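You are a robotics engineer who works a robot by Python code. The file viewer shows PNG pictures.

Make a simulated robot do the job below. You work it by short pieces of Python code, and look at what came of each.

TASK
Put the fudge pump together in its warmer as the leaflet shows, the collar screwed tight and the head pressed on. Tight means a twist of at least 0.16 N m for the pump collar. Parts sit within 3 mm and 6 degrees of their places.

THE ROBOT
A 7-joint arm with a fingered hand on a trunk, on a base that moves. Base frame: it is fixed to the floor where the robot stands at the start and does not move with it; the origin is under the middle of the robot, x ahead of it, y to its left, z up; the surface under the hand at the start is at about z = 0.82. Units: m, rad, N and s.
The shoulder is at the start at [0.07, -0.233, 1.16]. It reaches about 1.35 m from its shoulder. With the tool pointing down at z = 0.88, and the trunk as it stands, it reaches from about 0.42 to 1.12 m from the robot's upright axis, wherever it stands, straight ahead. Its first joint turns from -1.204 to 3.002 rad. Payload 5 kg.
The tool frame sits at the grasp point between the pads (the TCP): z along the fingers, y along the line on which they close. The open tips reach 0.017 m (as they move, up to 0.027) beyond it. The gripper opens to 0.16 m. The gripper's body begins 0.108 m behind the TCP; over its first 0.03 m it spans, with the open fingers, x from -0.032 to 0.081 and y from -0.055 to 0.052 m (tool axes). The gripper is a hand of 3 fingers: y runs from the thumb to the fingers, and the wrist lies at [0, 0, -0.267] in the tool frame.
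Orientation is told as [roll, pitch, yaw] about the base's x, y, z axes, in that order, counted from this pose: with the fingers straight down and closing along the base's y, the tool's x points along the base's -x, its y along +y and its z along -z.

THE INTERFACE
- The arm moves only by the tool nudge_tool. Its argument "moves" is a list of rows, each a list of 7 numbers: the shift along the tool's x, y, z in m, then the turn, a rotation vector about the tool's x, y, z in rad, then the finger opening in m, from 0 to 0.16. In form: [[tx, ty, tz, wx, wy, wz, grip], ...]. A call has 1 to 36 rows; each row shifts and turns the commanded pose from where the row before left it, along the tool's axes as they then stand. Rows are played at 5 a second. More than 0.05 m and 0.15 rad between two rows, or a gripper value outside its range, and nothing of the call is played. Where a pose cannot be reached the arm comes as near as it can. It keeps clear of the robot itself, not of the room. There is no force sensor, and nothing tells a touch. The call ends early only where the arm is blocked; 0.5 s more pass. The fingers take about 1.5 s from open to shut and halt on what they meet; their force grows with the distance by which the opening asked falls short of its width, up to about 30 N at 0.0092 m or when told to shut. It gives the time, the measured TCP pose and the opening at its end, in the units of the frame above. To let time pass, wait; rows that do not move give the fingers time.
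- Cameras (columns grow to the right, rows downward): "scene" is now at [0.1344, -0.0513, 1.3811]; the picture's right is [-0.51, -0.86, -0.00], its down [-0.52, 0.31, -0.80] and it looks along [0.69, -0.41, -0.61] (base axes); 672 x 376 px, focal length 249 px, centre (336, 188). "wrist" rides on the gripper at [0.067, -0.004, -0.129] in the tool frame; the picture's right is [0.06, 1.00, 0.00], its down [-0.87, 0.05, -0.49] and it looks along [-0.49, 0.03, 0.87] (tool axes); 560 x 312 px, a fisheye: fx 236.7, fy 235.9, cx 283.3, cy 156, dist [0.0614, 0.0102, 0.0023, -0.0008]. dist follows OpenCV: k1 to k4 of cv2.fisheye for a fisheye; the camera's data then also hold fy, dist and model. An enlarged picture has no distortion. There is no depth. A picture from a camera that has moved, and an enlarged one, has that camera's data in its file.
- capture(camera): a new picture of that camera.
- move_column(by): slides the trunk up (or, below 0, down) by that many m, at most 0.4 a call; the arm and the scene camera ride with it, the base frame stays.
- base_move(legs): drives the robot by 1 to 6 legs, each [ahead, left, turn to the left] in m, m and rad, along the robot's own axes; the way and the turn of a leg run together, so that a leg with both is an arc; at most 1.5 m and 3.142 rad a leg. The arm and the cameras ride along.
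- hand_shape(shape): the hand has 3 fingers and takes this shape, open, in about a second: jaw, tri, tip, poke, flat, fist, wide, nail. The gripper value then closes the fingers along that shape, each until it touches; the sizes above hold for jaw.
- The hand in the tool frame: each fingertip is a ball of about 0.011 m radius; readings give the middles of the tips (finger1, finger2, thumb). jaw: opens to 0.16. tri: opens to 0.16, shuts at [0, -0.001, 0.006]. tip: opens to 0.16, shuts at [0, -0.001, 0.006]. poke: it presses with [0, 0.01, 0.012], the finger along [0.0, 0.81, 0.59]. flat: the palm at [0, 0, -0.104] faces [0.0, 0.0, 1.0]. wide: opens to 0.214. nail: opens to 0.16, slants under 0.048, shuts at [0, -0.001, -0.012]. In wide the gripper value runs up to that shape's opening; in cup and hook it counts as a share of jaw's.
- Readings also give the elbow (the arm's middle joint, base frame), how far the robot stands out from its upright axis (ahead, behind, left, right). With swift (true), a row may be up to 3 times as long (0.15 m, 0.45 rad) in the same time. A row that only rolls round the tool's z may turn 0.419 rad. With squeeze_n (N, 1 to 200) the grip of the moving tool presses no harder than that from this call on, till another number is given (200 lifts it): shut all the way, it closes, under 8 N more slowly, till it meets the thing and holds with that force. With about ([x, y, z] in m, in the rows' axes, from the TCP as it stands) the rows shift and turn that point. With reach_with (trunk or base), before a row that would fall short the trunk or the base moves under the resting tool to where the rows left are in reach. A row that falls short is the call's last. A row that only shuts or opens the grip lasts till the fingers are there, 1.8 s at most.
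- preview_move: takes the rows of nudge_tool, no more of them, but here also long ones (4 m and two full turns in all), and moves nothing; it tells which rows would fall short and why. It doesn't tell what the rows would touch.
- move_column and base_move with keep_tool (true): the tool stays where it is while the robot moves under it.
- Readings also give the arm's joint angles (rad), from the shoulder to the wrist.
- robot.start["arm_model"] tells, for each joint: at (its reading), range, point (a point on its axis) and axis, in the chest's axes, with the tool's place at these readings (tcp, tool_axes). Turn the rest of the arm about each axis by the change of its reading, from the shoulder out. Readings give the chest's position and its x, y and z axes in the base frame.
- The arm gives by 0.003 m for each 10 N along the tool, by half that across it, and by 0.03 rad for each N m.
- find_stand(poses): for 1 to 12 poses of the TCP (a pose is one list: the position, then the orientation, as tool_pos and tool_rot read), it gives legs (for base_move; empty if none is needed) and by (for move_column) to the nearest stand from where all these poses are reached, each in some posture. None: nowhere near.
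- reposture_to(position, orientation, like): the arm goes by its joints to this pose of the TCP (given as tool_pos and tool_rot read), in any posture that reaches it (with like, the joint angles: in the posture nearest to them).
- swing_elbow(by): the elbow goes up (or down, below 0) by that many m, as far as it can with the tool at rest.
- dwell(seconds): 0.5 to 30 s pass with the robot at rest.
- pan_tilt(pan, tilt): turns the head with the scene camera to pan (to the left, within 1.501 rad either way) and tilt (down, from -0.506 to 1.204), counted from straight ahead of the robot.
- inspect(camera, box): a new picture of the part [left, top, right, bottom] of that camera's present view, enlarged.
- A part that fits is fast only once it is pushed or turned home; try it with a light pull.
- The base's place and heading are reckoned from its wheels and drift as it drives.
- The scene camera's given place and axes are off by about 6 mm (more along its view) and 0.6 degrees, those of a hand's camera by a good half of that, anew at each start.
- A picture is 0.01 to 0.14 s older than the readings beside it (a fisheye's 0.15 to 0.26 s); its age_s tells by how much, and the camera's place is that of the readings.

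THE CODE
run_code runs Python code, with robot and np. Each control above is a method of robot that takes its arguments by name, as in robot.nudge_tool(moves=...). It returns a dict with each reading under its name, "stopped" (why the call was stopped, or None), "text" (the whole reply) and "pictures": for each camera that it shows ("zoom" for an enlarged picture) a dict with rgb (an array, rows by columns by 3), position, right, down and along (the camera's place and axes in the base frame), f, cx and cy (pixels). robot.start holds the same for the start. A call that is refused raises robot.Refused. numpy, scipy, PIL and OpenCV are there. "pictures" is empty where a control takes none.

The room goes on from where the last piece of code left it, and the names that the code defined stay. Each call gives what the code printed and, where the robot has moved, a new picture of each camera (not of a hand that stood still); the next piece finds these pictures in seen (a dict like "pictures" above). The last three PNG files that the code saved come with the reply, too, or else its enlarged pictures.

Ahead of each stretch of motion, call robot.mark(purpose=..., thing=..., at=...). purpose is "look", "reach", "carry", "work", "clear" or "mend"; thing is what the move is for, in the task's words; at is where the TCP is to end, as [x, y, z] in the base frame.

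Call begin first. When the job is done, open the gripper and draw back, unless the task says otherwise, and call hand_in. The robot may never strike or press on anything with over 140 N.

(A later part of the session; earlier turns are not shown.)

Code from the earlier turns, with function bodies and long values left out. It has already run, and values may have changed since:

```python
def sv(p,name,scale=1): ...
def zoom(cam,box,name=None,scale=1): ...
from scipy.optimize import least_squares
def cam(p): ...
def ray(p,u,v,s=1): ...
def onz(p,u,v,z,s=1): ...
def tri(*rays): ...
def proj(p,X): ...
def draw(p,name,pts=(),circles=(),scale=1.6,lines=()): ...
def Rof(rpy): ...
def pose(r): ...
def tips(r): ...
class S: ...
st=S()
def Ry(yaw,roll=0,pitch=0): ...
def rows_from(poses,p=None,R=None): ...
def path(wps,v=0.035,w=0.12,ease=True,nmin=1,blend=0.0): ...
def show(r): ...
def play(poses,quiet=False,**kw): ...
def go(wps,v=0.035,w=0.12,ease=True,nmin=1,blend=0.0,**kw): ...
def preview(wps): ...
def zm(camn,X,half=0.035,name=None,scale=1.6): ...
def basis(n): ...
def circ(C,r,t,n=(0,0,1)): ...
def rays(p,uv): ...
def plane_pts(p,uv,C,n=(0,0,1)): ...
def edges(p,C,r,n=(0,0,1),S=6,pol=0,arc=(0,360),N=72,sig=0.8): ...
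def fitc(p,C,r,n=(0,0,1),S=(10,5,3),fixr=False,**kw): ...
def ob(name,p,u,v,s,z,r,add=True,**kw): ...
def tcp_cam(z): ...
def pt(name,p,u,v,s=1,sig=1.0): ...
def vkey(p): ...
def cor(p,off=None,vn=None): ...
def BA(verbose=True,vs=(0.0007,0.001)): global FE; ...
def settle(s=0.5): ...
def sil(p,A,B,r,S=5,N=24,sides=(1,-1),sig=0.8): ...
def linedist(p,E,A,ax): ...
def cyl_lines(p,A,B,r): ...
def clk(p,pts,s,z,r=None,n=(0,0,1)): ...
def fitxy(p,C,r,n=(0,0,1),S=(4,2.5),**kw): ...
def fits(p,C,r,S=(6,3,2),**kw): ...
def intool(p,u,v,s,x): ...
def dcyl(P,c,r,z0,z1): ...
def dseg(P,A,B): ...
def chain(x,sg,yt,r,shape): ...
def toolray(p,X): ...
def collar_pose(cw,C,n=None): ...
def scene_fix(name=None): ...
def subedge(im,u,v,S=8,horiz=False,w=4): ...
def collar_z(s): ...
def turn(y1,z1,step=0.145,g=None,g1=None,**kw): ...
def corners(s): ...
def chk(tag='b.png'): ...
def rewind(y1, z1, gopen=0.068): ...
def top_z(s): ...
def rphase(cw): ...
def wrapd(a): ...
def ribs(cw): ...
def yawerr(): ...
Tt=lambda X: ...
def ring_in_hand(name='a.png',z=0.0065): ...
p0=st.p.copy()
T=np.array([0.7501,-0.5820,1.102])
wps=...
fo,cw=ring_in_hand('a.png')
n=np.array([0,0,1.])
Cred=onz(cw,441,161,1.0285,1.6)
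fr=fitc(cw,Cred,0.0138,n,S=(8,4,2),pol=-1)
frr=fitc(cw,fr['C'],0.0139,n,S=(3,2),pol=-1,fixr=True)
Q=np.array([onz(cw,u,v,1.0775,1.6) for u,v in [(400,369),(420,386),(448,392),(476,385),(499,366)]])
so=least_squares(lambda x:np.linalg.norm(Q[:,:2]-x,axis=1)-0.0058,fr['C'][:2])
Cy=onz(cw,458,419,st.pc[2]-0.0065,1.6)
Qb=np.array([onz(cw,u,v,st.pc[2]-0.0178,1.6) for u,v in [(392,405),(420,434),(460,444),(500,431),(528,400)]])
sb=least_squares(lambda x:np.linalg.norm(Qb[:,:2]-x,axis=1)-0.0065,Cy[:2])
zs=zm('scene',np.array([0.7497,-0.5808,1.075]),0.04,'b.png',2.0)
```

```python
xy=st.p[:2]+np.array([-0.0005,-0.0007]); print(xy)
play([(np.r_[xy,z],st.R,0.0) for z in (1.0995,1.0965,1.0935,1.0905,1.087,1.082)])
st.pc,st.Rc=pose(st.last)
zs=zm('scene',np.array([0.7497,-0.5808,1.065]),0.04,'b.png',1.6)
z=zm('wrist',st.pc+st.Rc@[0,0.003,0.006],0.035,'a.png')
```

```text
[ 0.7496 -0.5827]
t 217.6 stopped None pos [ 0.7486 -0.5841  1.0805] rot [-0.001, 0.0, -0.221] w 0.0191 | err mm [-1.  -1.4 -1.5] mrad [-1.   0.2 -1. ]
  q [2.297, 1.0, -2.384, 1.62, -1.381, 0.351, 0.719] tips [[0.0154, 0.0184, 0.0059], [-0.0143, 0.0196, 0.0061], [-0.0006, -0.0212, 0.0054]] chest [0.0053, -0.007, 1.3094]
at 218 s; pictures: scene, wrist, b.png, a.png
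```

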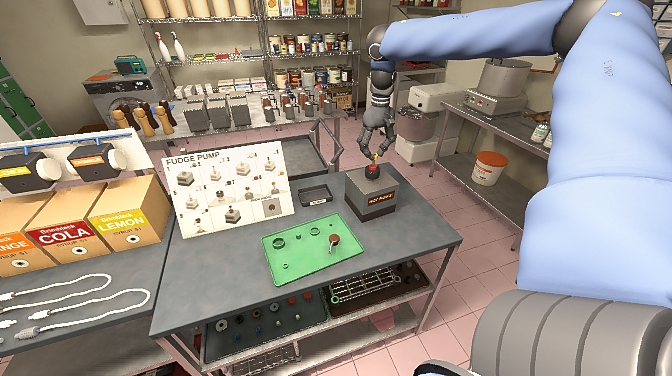

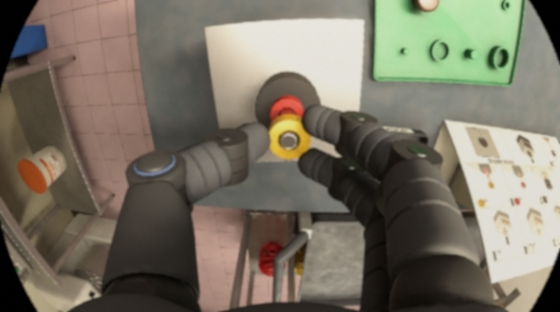

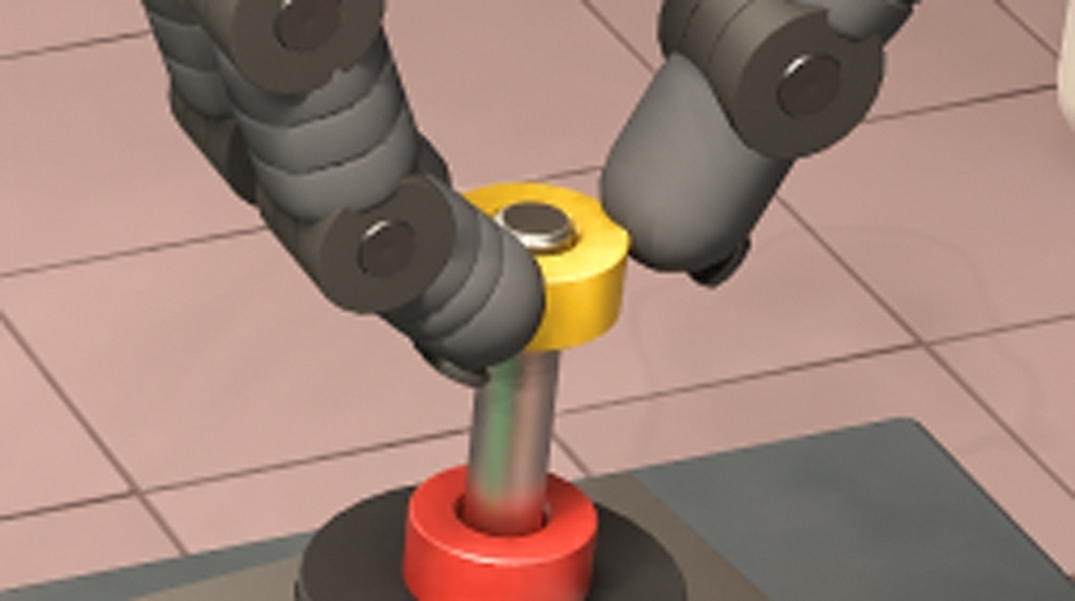

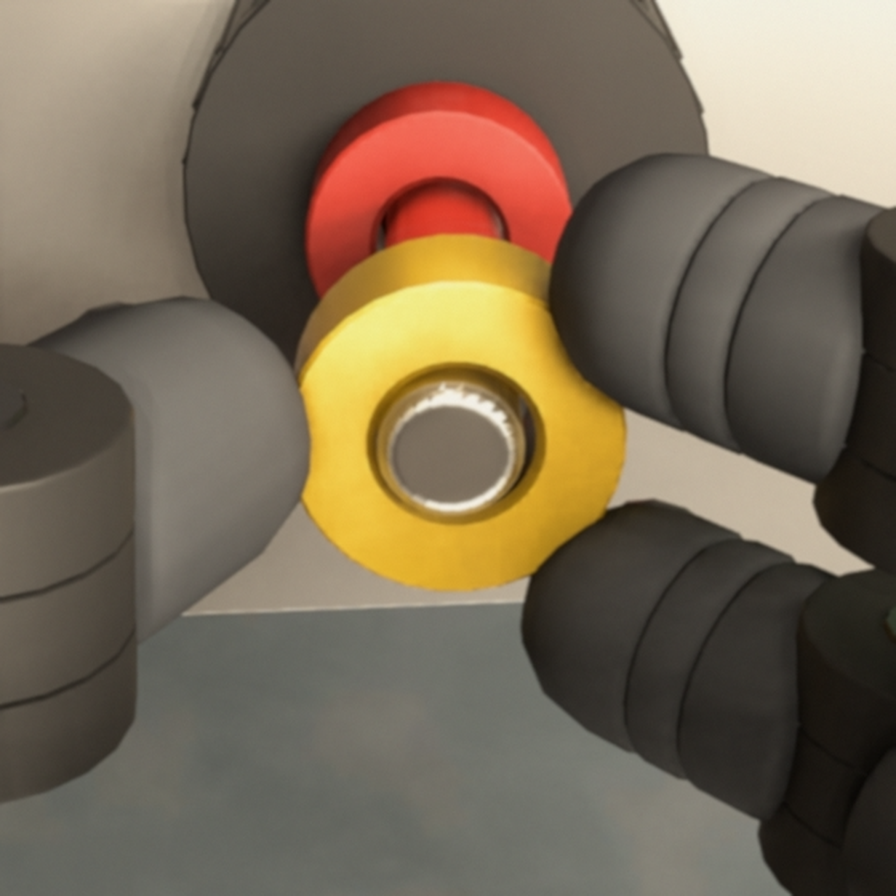

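```python
xy=np.array([0.7496,-0.5830])
go([(np.r_[xy,1.047],None,0.0)],v=0.012,quiet=True)
robot.mark(purpose='clear',thing='yellow ring',at=[0.7496,-0.583,1.112])
play([(st.p,st.R,0.036)],quiet=True)
r=go([(np.r_[xy,1.112],None,0.045)],v=0.03)
c=scene_fix('a.png')
zh=zm('scene',np.array([0.638,-0.338,0.847]),0.04,'b.png',2.0)
zhw=zm('wrist',np.array([0.638,-0.338,0.847]),0.06,'c.png',1.6)
```

```text
t 221.4 stopped None pos [ 0.7481 -0.5834  1.1136] rot [-0.002, -0.002, -0.221] w 0.0439 | err mm [-1.5 -0.4  1.6] mrad [-2.4 -1.5 -1. ]
  q [2.328, 0.991, -2.375, 1.607, -1.419, 0.372, 0.703] tips [[0.0148, 0.0328, 0.007], [-0.0148, 0.0331, 0.0063], [0.0001, -0.0347, 0.005]] chest [0.0056, -0.0062, 1.3108]
at 221 s; pictures: scene, wrist, a.png, b.png, c.png
```

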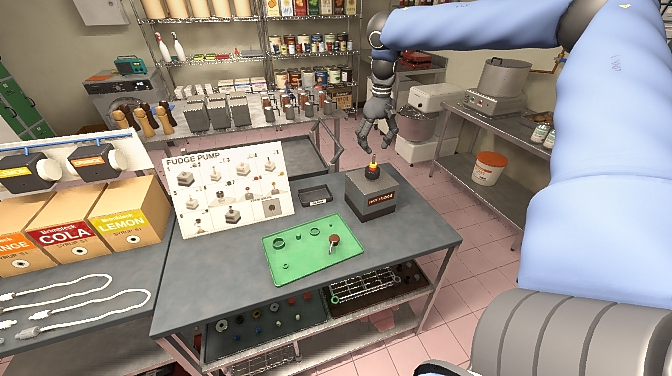

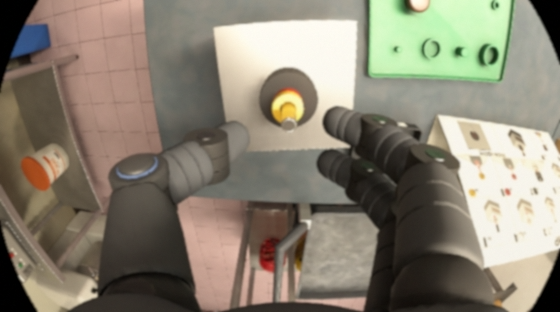

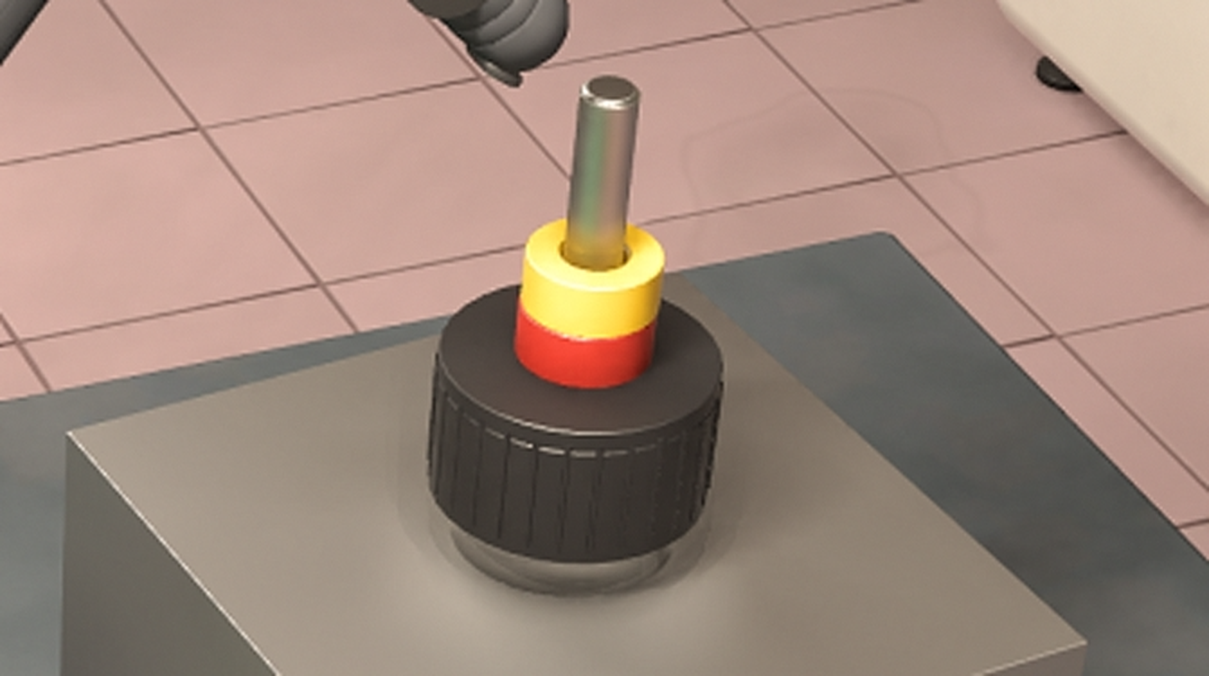

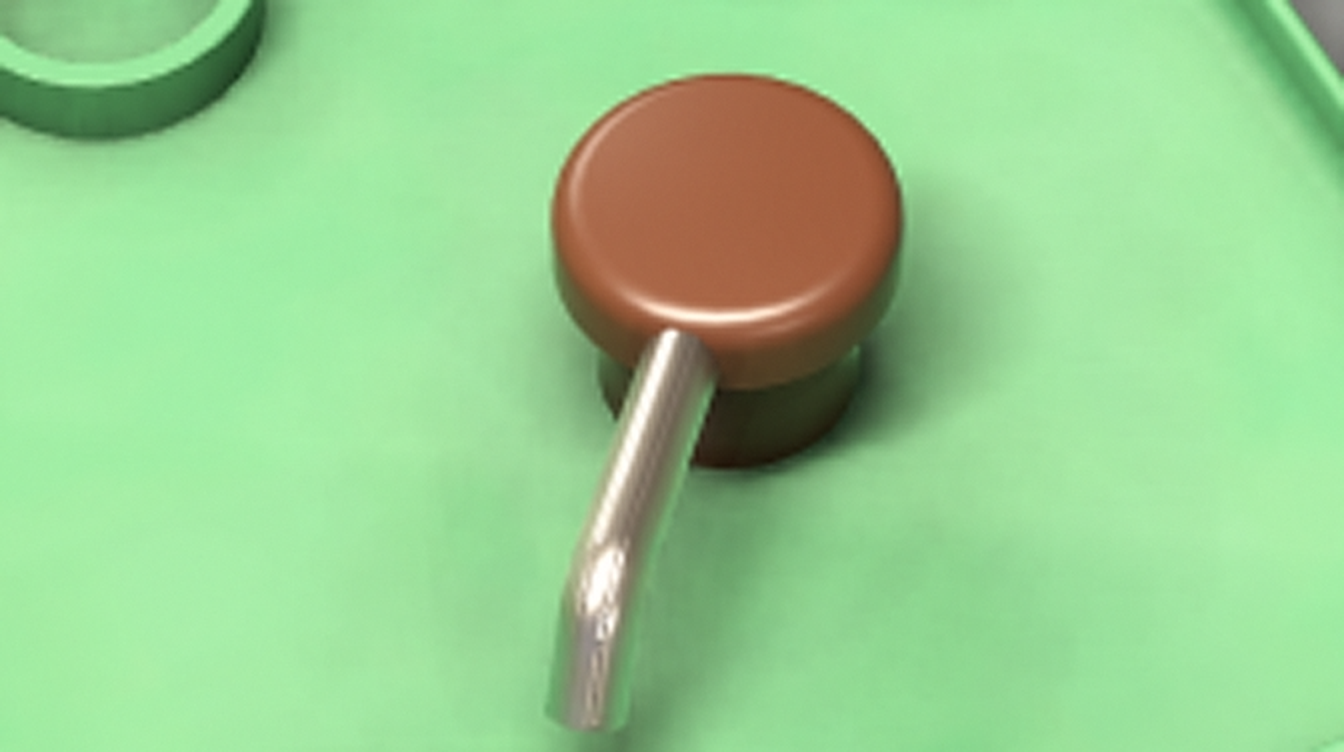

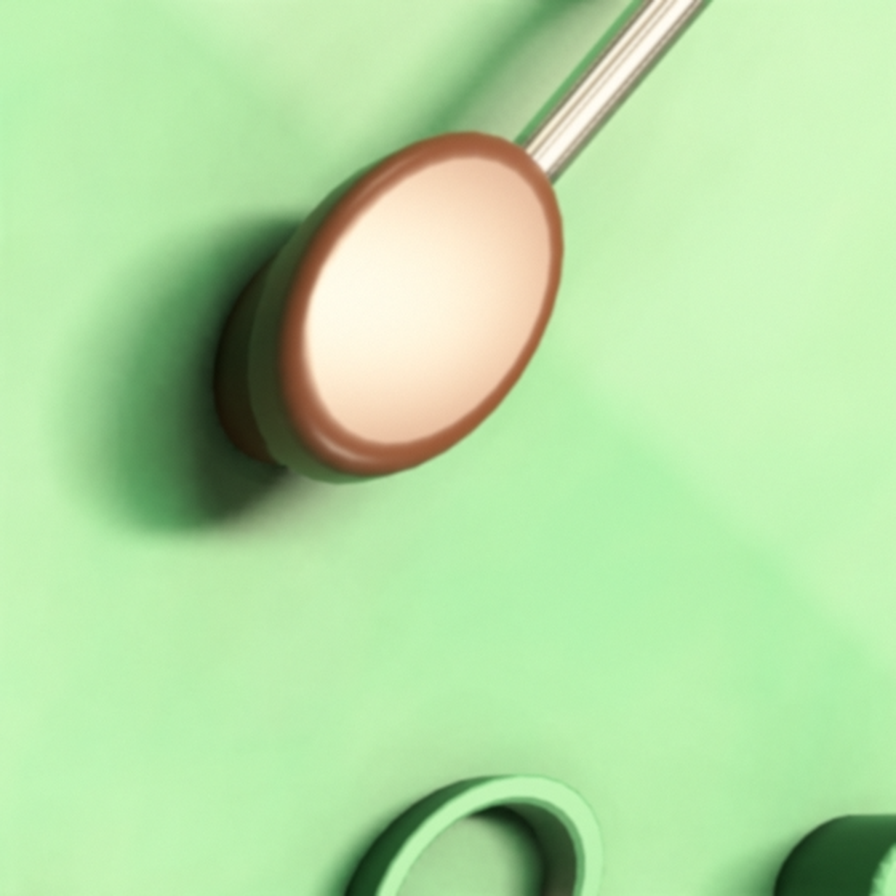

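```python
ch=cor(zh); chw=cor(zhw)
# stem base on the tray floor
Q=np.array([onz(ch,u,v,0.8253,2.0) for u,v in [(600,385),(608,412),(690,464),(730,468),(780,461),(830,432),(858,392)]])
so=least_squares(lambda x:np.linalg.norm(Q[:,:2]-x[:2],axis=1)-x[2],[0.649,-0.349,0.013]); print('stem base',so.x,np.round(so.fun*1e3,2))
C0=so.x[:2]
for z in (0.842,0.844,0.846,0.848):
    Q=np.array([onz(ch,u,v,z,2.0) for u,v in [(565,310),(600,352),(630,371),(730,389),(790,381),(850,350),(890,303)]])
    s2=least_squares(lambda x:np.linalg.norm(Q[:,:2]-x[:2],axis=1)-x[2],[0.649,-0.349,0.019]); print('knob lower',z,s2.x,np.round(s2.fun*1e3,2))
for z in (0.852,0.854,0.856,0.858):
    Q=np.array([onz(ch,u,v,z,2.0) for u,v in [(560,180),(600,118),(660,84),(730,73),(800,87),(860,125),(898,190)]])
    s2=least_squares(lambda x:np.linalg.norm(Q[:,:2]-x[:2],axis=1)-x[2],[0.649,-0.349,0.019]); print('knob upper',z,s2.x,np.round(s2.fun*1e3,2))
for z in (0.848,0.850,0.852):
    A=onz(ch,676,370,z,2.0); B=onz(ch,603,570,z,2.0)
    print(z,A,B,'dir',np.degrees(np.arctan2(*(B-A)[[1,0]])),'from centre',np.degrees(np.arctan2(*(B[:2]-C0)[[1,0]])),np.linalg.norm(B[:2]-C0))
    A=onz(chw,533,161,z,1.6); B=onz(chw,672,2,z,1.6); print('   wrist',A,B,np.degrees(np.arctan2(*(B-A)[[1,0]])))
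fw=fitc(chw,onz(chw,428,300,0.856,1.6),0.016,S=(14,5,2),pol=-1); print(fw['C'],fw['r'])
```

```text
stem base [ 0.6528 -0.3488  0.0153] [-0.17  0.23 -0.03 -0.09  0.07 -0.02  0.02]
knob lower 0.842 [ 0.6547 -0.3495  0.02  ] [-0.13  0.1   0.17 -0.21  0.04  0.01  0.03]
knob lower 0.844 [ 0.6532 -0.3487  0.0199] [-0.13  0.1   0.17 -0.21  0.04  0.01  0.03]
knob lower 0.846 [ 0.6517 -0.3478  0.0199] [-0.13  0.1   0.16 -0.21  0.04  0.01  0.03]
knob lower 0.848 [ 0.6502 -0.3469  0.0198] [-0.13  0.1   0.16 -0.21  0.04  0.01  0.03]
knob upper 0.852 [ 0.6532 -0.3489  0.0192] [-0.09 -0.    0.11  0.14 -0.11 -0.24  0.19]
knob upper 0.854 [ 0.6517 -0.348   0.0191] [-0.09 -0.    0.11  0.14 -0.11 -0.24  0.19]
knob upper 0.856 [ 0.6502 -0.3472  0.0191] [-0.09 -0.    0.11  0.14 -0.11 -0.24  0.19]
knob upper 0.858 [ 0.6487 -0.3463  0.019 ] [-0.09 -0.    0.11  0.14 -0.11 -0.24  0.19]
0.848 [ 0.6384 -0.3337  0.848 ] [ 0.6186 -0.3132  0.848 ] dir 133.9636847887334 from centre 133.90308294647858 0.049337879408172844
   wrist [ 0.6354 -0.33    0.848 ] [ 0.6206 -0.3145  0.848 ] 133.61450775576046
0.85 [ 0.6369 -0.3329  0.85  ] [ 0.6172 -0.3125  0.85  ] dir 133.9636847887335 from centre 134.45601096913654 0.05086210499220838
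   wrist [ 0.6356 -0.3313  0.85  ] [ 0.6209 -0.3158  0.85  ] 133.61450775576026
0.852 [ 0.6354 -0.3321  0.852 ] [ 0.6158 -0.3117  0.852 ] dir 133.96368478873356 from centre 134.9767178986974 0.052390791521620905
   wrist [ 0.6359 -0.3325  0.852 ] [ 0.6212 -0.3171  0.852 ] 133.61450775576031
[ 0.6506 -0.3465  0.856 ] 0.016445438155490655
at 221 s; pictures: none, as the robot has not moved
```

```python
yawH=np.radians(133.8-180); Rh=Ry(yawH)
H=np.array([0.6508,-0.3480,0.880])
T=H-Rh@np.array([0,0.0028,0]); print(T)
robot.mark(purpose='reach',thing='head',at=[float(T[0]),float(T[1]),0.854])
wps=[(np.array([0.705,-0.49,1.105]),Ry(-0.4),0.05),(T+[0,0,0.07],Rh,0.054),(T,Rh,0.054)]
r=go(wps,v=0.04,blend=0.04)
settle(0.5)
c1=zm('wrist',np.array([0.642,-0.339,0.853]),0.05,'a.png'); cw=cor(c1)
zs=zm('scene',np.array([0.645,-0.342,0.86]),0.05,'b.png')
```

```text
[ 0.6488 -0.3499  0.88  ]
t 224.2 stopped None pos [ 0.6477 -0.3508  0.8779] rot [-0.001, 0.003, -0.808] w 0.0522 | err mm [-1.1 -0.9 -2.1] mrad [ 1.5  2.8 -1.7]
  q [1.932, 0.922, -2.225, 2.056, -1.157, 0.023, 1.876] tips [[0.0157, 0.0377, 0.0071], [-0.0154, 0.0366, 0.0061], [-0.0009, -0.0385, 0.0047]] chest [0.0053, -0.0062, 1.3088]
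settled t 224.7 tcp(cam) [ 0.6486 -0.3501  0.8789] err mm [-0.2 -0.2 -1.1] read [0.6476, -0.351, 0.8782] [0.0, 0.003, -0.808] w 0.0522 tips [[0.0157, 0.0377, 0.0071], [-0.0154, 0.0366, 0.0061], [-0.0009, -0.0385, 0.0047]] q [1.932, 0.923, -2.225, 2.056, -1.155, 0.023, 1.874]
at 225 s; pictures: scene, wrist, a.png, b.png
```

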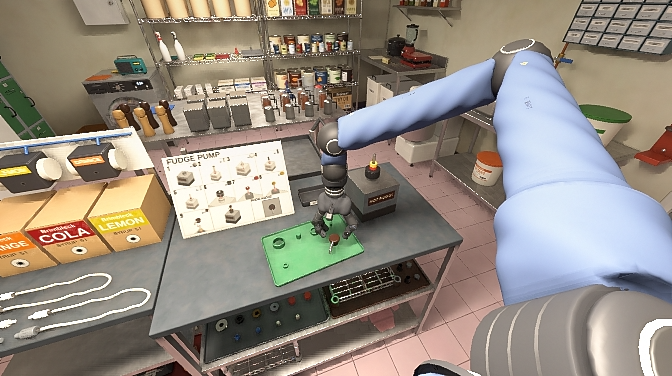

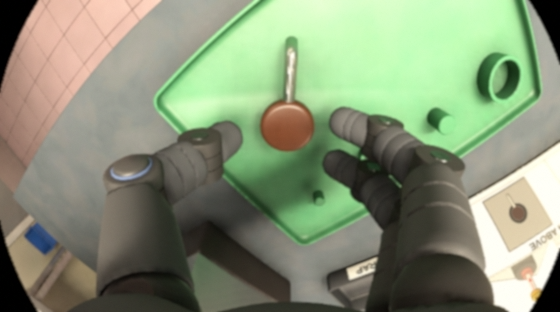

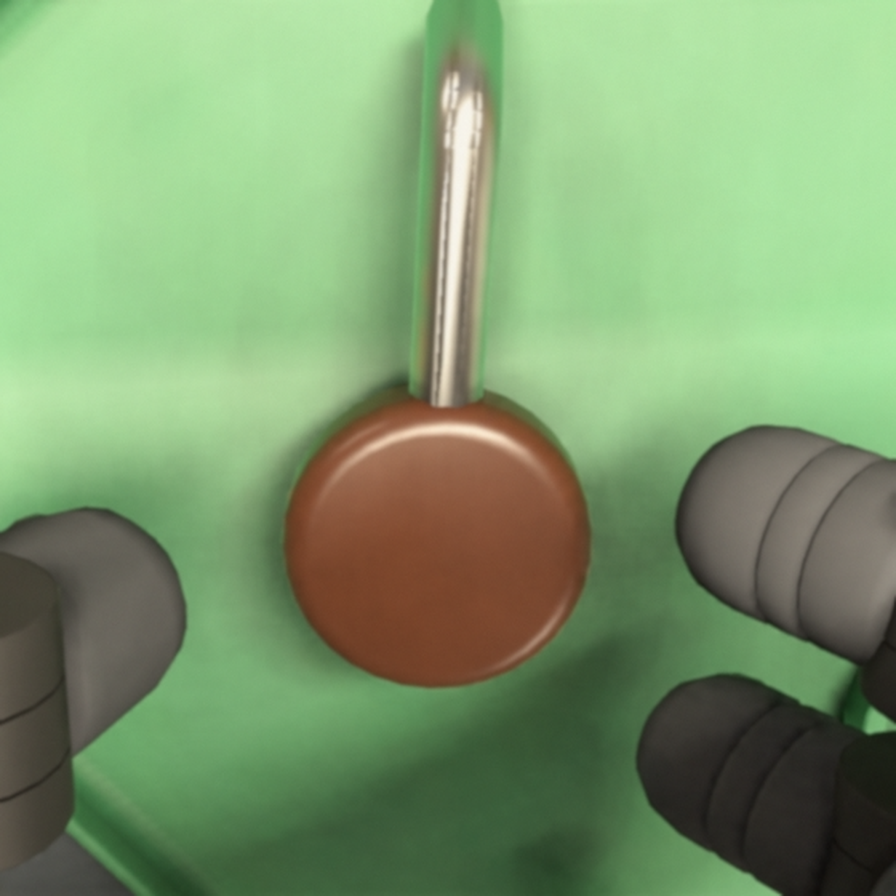

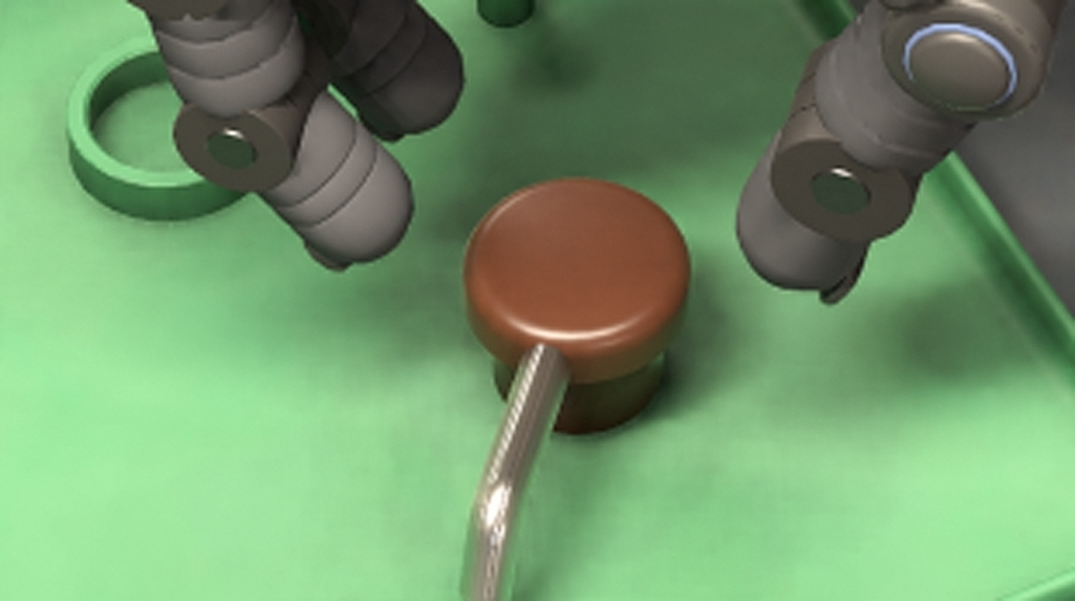

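```python
def head_in(cw,z=0.853,name='a.png',C=None):
    C=onz(cw,438,540,z,1.6) if C is None else C
    f=fitc(cw,C,0.0197,S=(8,4,2),pol=1)
    return f
f=head_in(cw); print(f['C'],f['r'],f['rms'],f['n'],'tool',st.Rc.T@(f['C']-st.pc))
Q=np.array([onz(cw,u,v,0.8535,1.6) for u,v in [(286,545),(299,606),(350,664),(436,688),(520,668),(575,610),(591,540)]])
s2=least_squares(lambda x:np.linalg.norm(Q[:,:2]-x[:2],axis=1)-x[2],[0.649,-0.349,0.019]); print('knob upper',s2.x,np.round(s2.fun*1e3,2),'tool',st.Rc.T@(np.r_[s2.x[:2],0.8535]-st.pc))
A=onz(cw,446.5,390,0.850,1.6); B=onz(cw,463,100,0.850,1.6); print(A,B,np.degrees(np.arctan2(*(B-A)[[1,0]])),'tool',st.Rc.T@(A-st.pc),st.Rc.T@(B-st.pc))
cs=cor(zs)
Q=np.array([onz(cs,u,v,0.8535,1.6) for u,v in [(470,240),(500,204),(540,184),(578,179),(625,188),(660,210),(686,245)]])
s3=least_squares(lambda x:np.linalg.norm(Q[:,:2]-x[:2],axis=1)-x[2],[0.649,-0.349,0.019]); print('scene knob upper',s3.x)
tips=[st.pc+st.Rc@np.array(t) for t in st.last['fingertips']]
draw(cs,'b.png',pts=tips,circles=[(np.r_[s2.x[:2],0.8535],s2.x[2]),(np.r_[s2.x[:2],0.8253],0.0153)])
draw(cw,'a.png',pts=tips,circles=[(np.r_[s2.x[:2],0.8535],s2.x[2]),(np.r_[s2.x[:2],0.8445],0.02)])
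```

```text
[ 0.6485 -0.3477  0.853 ] 0.020054273332072367 0.6998662406786277 31 tool [0.0018 0.0016 0.0259]
knob upper [ 0.6497 -0.348   0.0191] [-0.01  0.02  0.06 -0.18  0.15 -0.01 -0.03] tool [0.0007 0.0022 0.0254]
[ 0.6356 -0.3339  0.85  ] [ 0.6132 -0.3114  0.85  ] 134.8198124124988 tool [0.0206 0.0018 0.029 ] [0.0524 0.0011 0.0291]
scene knob upper [ 0.6518 -0.348   0.0193]
at 225 s; pictures: b.png, a.png
```

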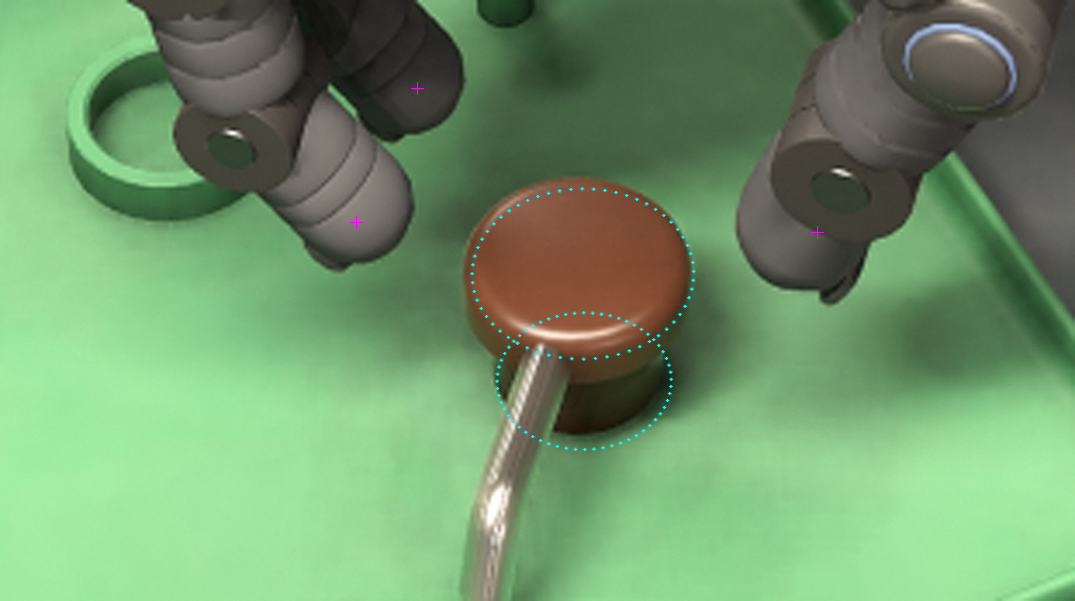

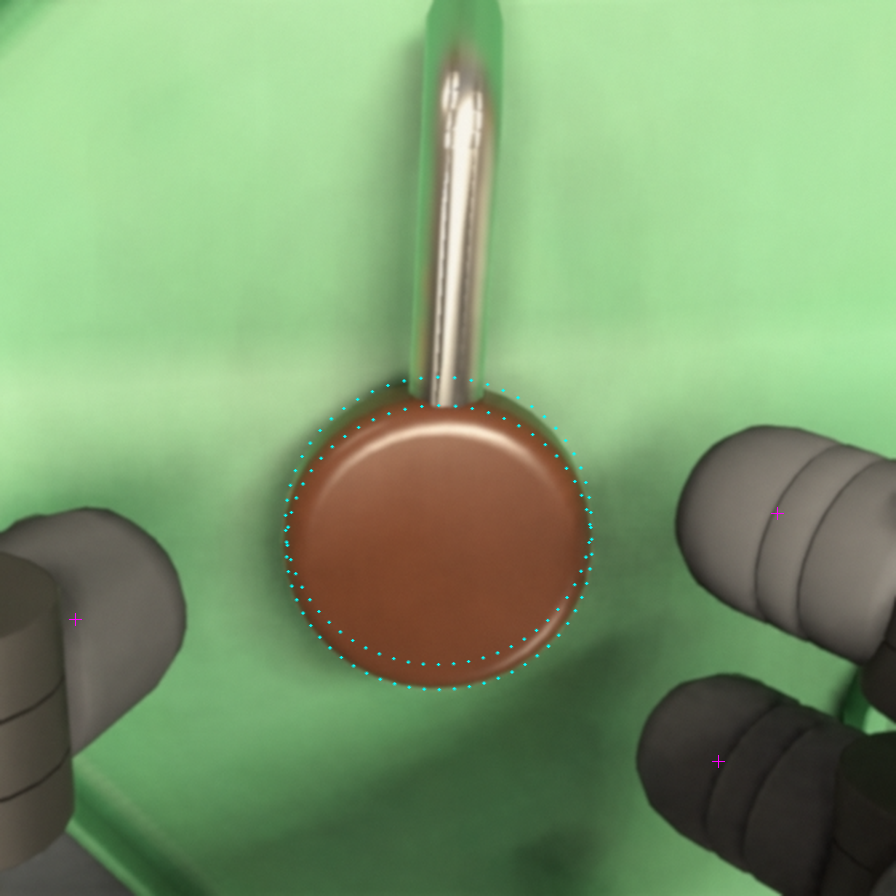

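```python
d=st.R@np.array([0.0005,-0.0005,0]); xy=(st.p+d)[:2]
play([(np.r_[xy,z],st.R,g) for z,g in ((0.872,0.054),(0.863,0.052),(0.8575,0.050),(0.8555,0.048))])
settle(0.5)
zs=zm('scene',np.array([0.645,-0.342,0.85]),0.04,'b.png')
c1=zm('wrist',np.array([0.645,-0.343,0.853]),0.045,'a.png'); cw=cor(c1)
```

```text
t 225.8 stopped None pos [ 0.6471 -0.3509  0.8548] rot [-0.001, 0.003, -0.808] w 0.0485 | err mm [-1.  -1.  -0.7] mrad [ 1.5  2.8 -1.7]
  q [1.868, 0.929, -2.199, 2.039, -1.15, -0.016, 1.859] tips [[0.0148, 0.0349, 0.0061], [-0.015, 0.0353, 0.0059], [0.0002, -0.0361, 0.0044]] chest [0.0053, -0.0053, 1.311]
settled t 226.3 tcp(cam) [ 0.6482 -0.3517  0.8546] err mm [ 0.1 -1.8 -0.9] read [0.6471, -0.3511, 0.8548] [0.0, 0.003, -0.808] w 0.0482 tips [[0.0148, 0.0349, 0.0061], [-0.015, 0.0353, 0.0059], [0.0002, -0.0361, 0.0044]] q [1.868, 0.929, -2.199, 2.039, -1.148, -0.016, 1.859]
at 226 s; pictures: scene, wrist, b.png, a.png
```

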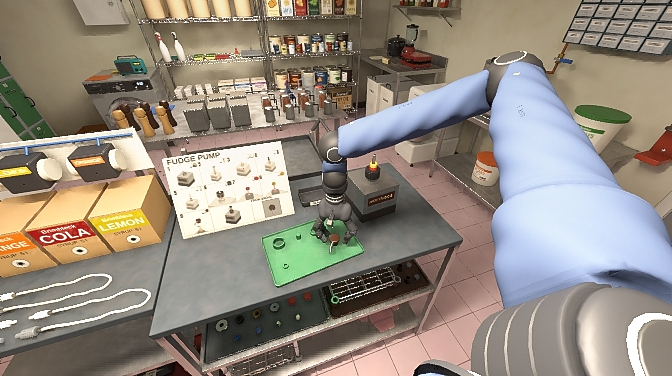

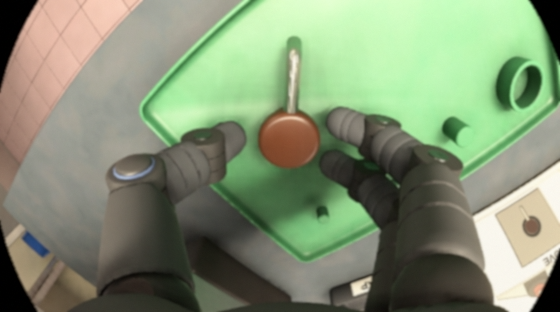

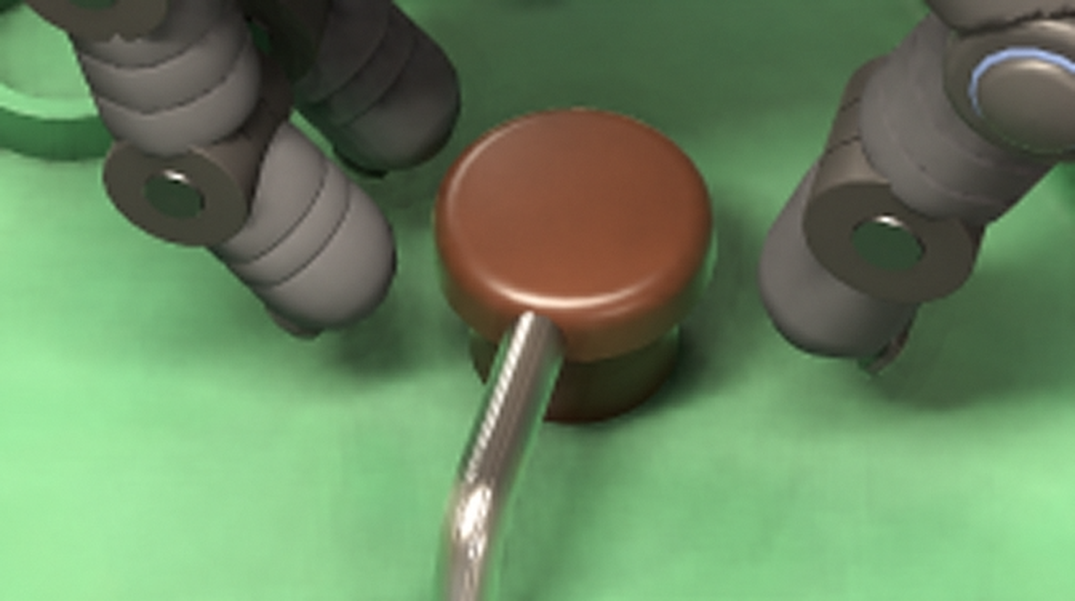

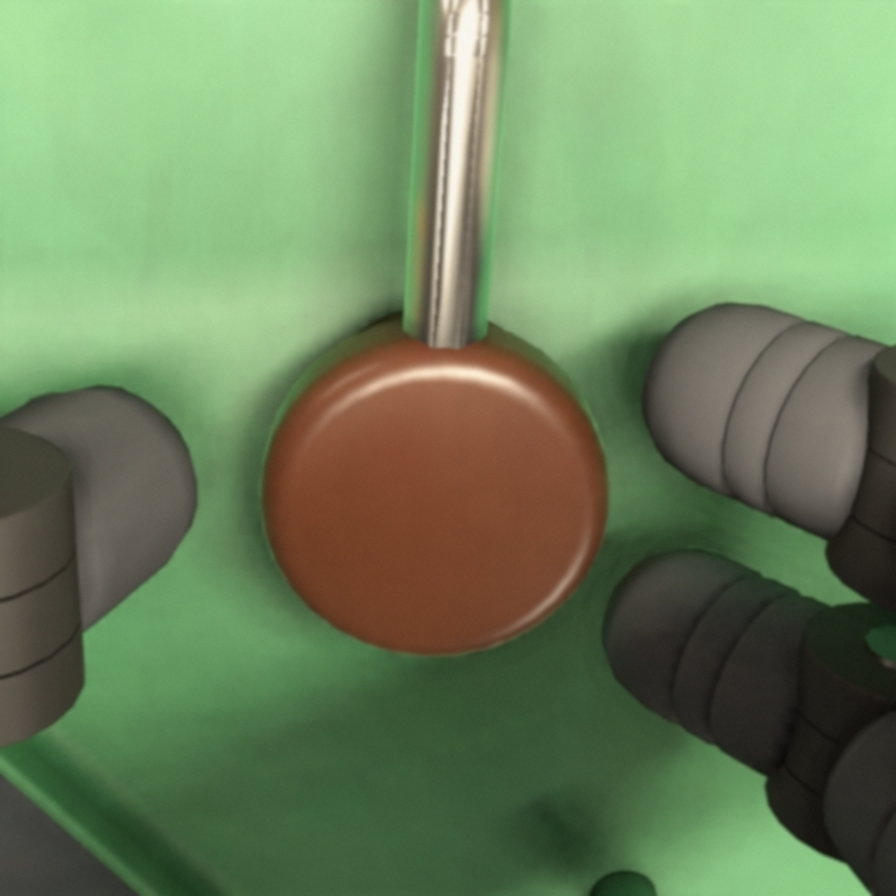

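```python
cs=cor(zs)
def Tt(uvs,uvw): 
    o1,d1=ray(cs,*uvs,1.6); o2,d2=ray(cw,*uvw,1.6)
    A=np.array([d1,-d2]).T; t=np.linalg.lstsq(A,o2-o1,rcond=None)[0]; a=o1+t[0]*d1;b=o2+t[1]*d2
    return b,a-b
for nm,a,b in (('thumb',(836,283),(95,488)),('f1',(330,262),(737,396)),('f2',(397,108),(694,636)),('spout root top',(531,313),(447,346))):
    X,e=Tt(a,b); print(nm,X,np.round(e*1e3,1),'tool',st.Rc.T@(X-st.pc))
for z in (0.852,0.8535,0.855):
    Q=np.array([onz(cw,u,v,z,1.6) for u,v in [(263,500),(280,565),(340,629),(432,654),(520,635),(585,570),(606,500)]])
    s2=least_squares(lambda x:np.linalg.norm(Q[:,:2]-x[:2],axis=1)-x[2],[0.649,-0.349,0.019])
    Q=np.array([onz(cs,u,v,z,1.6) for u,v in [(440,190),(470,143),(520,116),(575,108),(630,117),(680,146),(708,195)]])
    s3=least_squares(lambda x:np.linalg.norm(Q[:,:2]-x[:2],axis=1)-x[2],[0.649,-0.349,0.019]); print(z,s2.x,s3.x,st.Rc.T@(np.r_[s2.x[:2],z]-st.pc))
```

```text
thumb [ 0.622  -0.3741  0.8548] [-0.1  1.4 -0.7] tool [ 0.0019 -0.0345 -0.0002]
f1 [ 0.6628 -0.317   0.8498] [1.1 1.1 0.5] tool [0.015  0.0346 0.0048]
f2 [ 0.6861 -0.3393  0.8471] [0.4 0.3 0.1] tool [-0.0173  0.036   0.0074]
spout root top [ 0.635  -0.3345  0.8582] [ 1.   2.3 -0.2] tool [ 0.0216  0.0023 -0.0036]
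0.852 [ 0.6501 -0.3497  0.0191] [ 0.6533 -0.3489  0.0192] [0.0002 0.0027 0.0026]
0.8535 [ 0.6495 -0.3492  0.0189] [ 0.6522 -0.3483  0.0192] [0.0009 0.0027 0.0011]
0.855 [ 0.6489 -0.3487  0.0187] [ 0.651  -0.3476  0.0191] [ 0.0017  0.0026 -0.0004]
at 226 s; pictures: none, as the robot has not moved
```

```python
play([(st.p+[0,0,-0.0012],st.R,0.046),(st.p+[0,0,-0.0012],st.R,0.0)],squeeze_n=7)
p0=st.p.copy()
robot.mark(purpose='carry',thing='head',at=[0.7494,-0.5829,1.095])
play([(p0+[0,0,dz],st.R,0.0) for dz in (0.004,0.011,0.02,0.032)])
st.pc,st.Rc=pose(st.last)
zs=zm('scene',st.p+[-0.005,0.005,-0.008],0.04,'b.png')
c1=zm('wrist',st.p+[-0.003,0.005,-0.002],0.045,'a.png'); cw=cor(c1)
```

```text
t 227.9 stopped None pos [ 0.6474 -0.3514  0.855 ] rot [0.0, 0.003, -0.808] w 0.0317 | err mm [-0.7 -1.5  0.7] mrad [ 2.2  2.1 -1.7]
  q [1.866, 0.929, -2.199, 2.039, -1.148, -0.017, 1.861] tips [[0.0145, 0.0253, 0.0059], [-0.0149, 0.0259, 0.0061], [-0.0001, -0.0263, 0.0041]] chest [0.0053, -0.0054, 1.311]
t 229.1 stopped None pos [ 0.6481 -0.3519  0.8874] rot [0.0, 0.001, -0.808] w 0.0315 | err mm [ 0.  -2.   1.1] mrad [ 0.7  0.7 -1.7]
  q [1.906, 0.942, -2.173, 2.058, -1.192, 0.017, 1.868] tips [[0.0145, 0.0253, 0.0059], [-0.0149, 0.0259, 0.0061], [-0.0007, -0.0268, 0.0041]] chest [0.005, -0.0054, 1.311]
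at 229 s; pictures: scene, wrist, b.png, a.png
```

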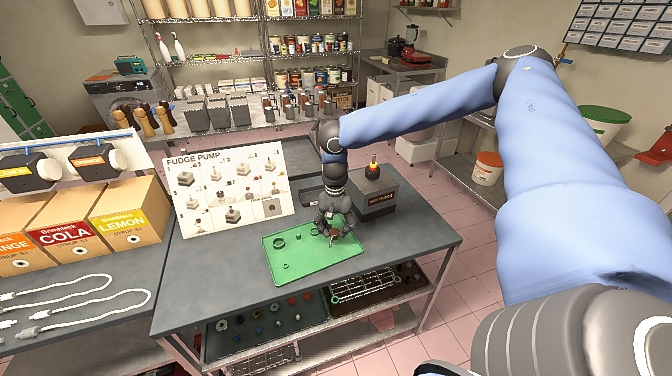

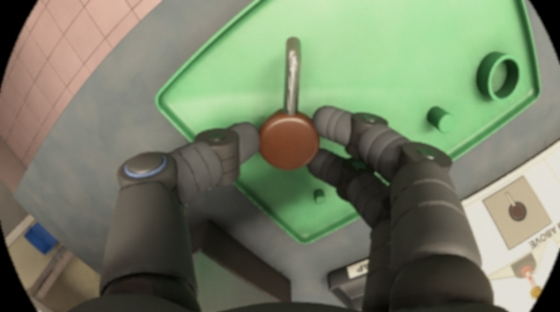

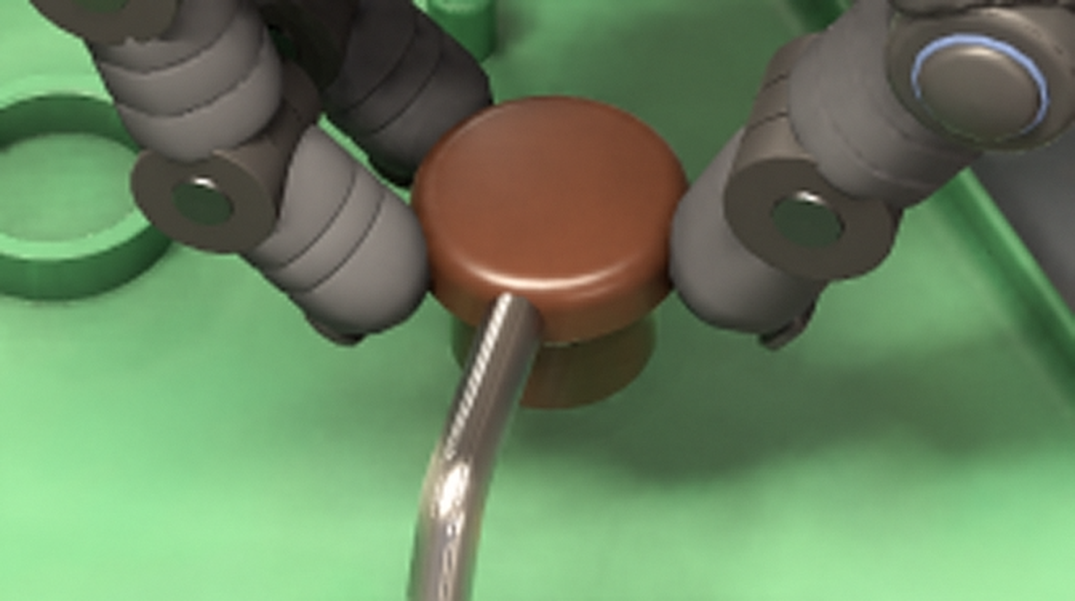

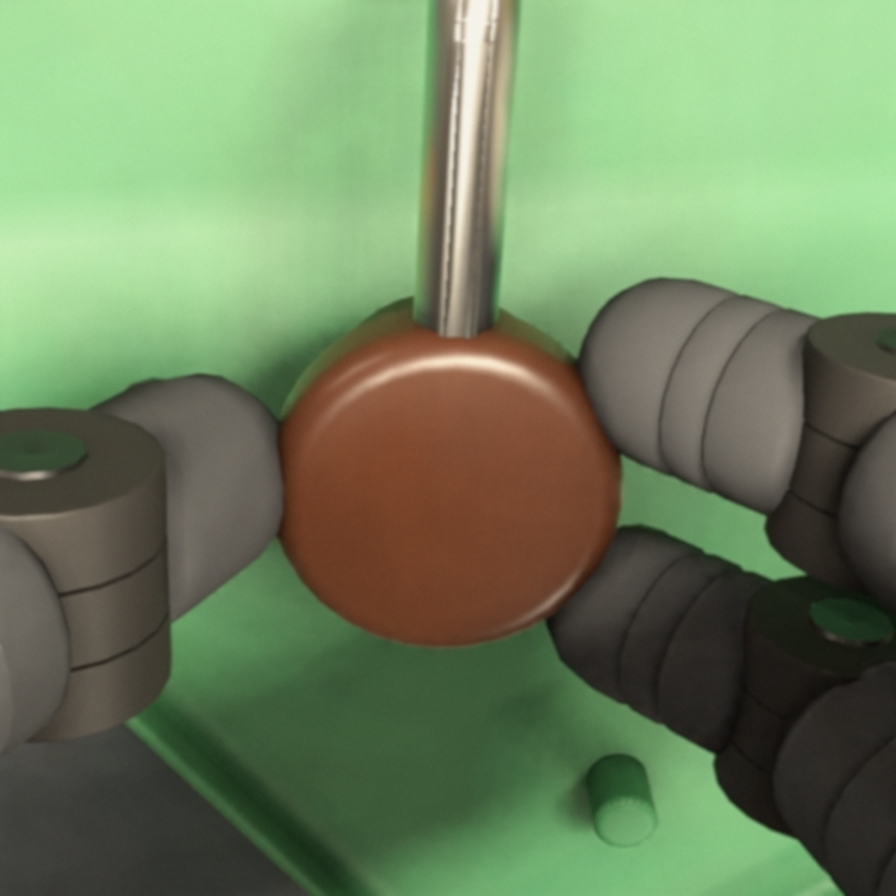

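```python
yawP=np.radians(173.9-180-0.8); Rp=Ry(yawP)
AXC=np.array([0.7497,-0.5801,0])
T=AXC-Rp@np.array([0.0002,0.0029,0]); T[2]=1.1145; print(T,yawP)
wps=[(np.array([0.652,-0.37,1.0]),Ry(-0.62),None),(np.array([0.70,-0.48,1.13]),Ry(-0.28),None),(T+[0,0,0.012],Rp,None),(T,Rp,None)]
r=go(wps,v=0.03,blend=0.035)
settle(0.5)
c1=zm('wrist',st.pc+st.Rc@[0.02,0.003,0.02],0.06,'a.png'); cw=cor(c1)
zs=zm('scene',np.array([0.7497,-0.5808,1.08]),0.045,'b.png',2.0); cs=cor(zs)
```

```text
[ 0.7496 -0.583   1.1145] -0.12042771838760864
t 232.8 stopped None pos [ 0.7486 -0.5844  1.1137] rot [0.0, -0.002, -0.123] w 0.0315 | err mm [-1.  -1.4 -0.8] mrad [-0.2 -2.  -2.6]
  q [2.347, 0.984, -2.398, 1.611, -1.41, 0.384, 0.611] tips [[0.0145, 0.0253, 0.0059], [-0.0149, 0.0259, 0.0061], [0.0, -0.0263, 0.0039]] chest [0.005, -0.0075, 1.3092]
settled t 233.3 tcp(cam) [ 0.7488 -0.5843  1.1149] err mm [-0.8 -1.3  0.4] read [0.7487, -0.5847, 1.1137] [0.0, -0.003, -0.123] w 0.0315 tips [[0.0145, 0.0253, 0.0059], [-0.0149, 0.0259, 0.0061], [0.0, -0.0263, 0.0039]] q [2.347, 0.986, -2.398, 1.611, -1.408, 0.384, 0.611]
at 233 s; pictures: scene, wrist, a.png, b.png
```

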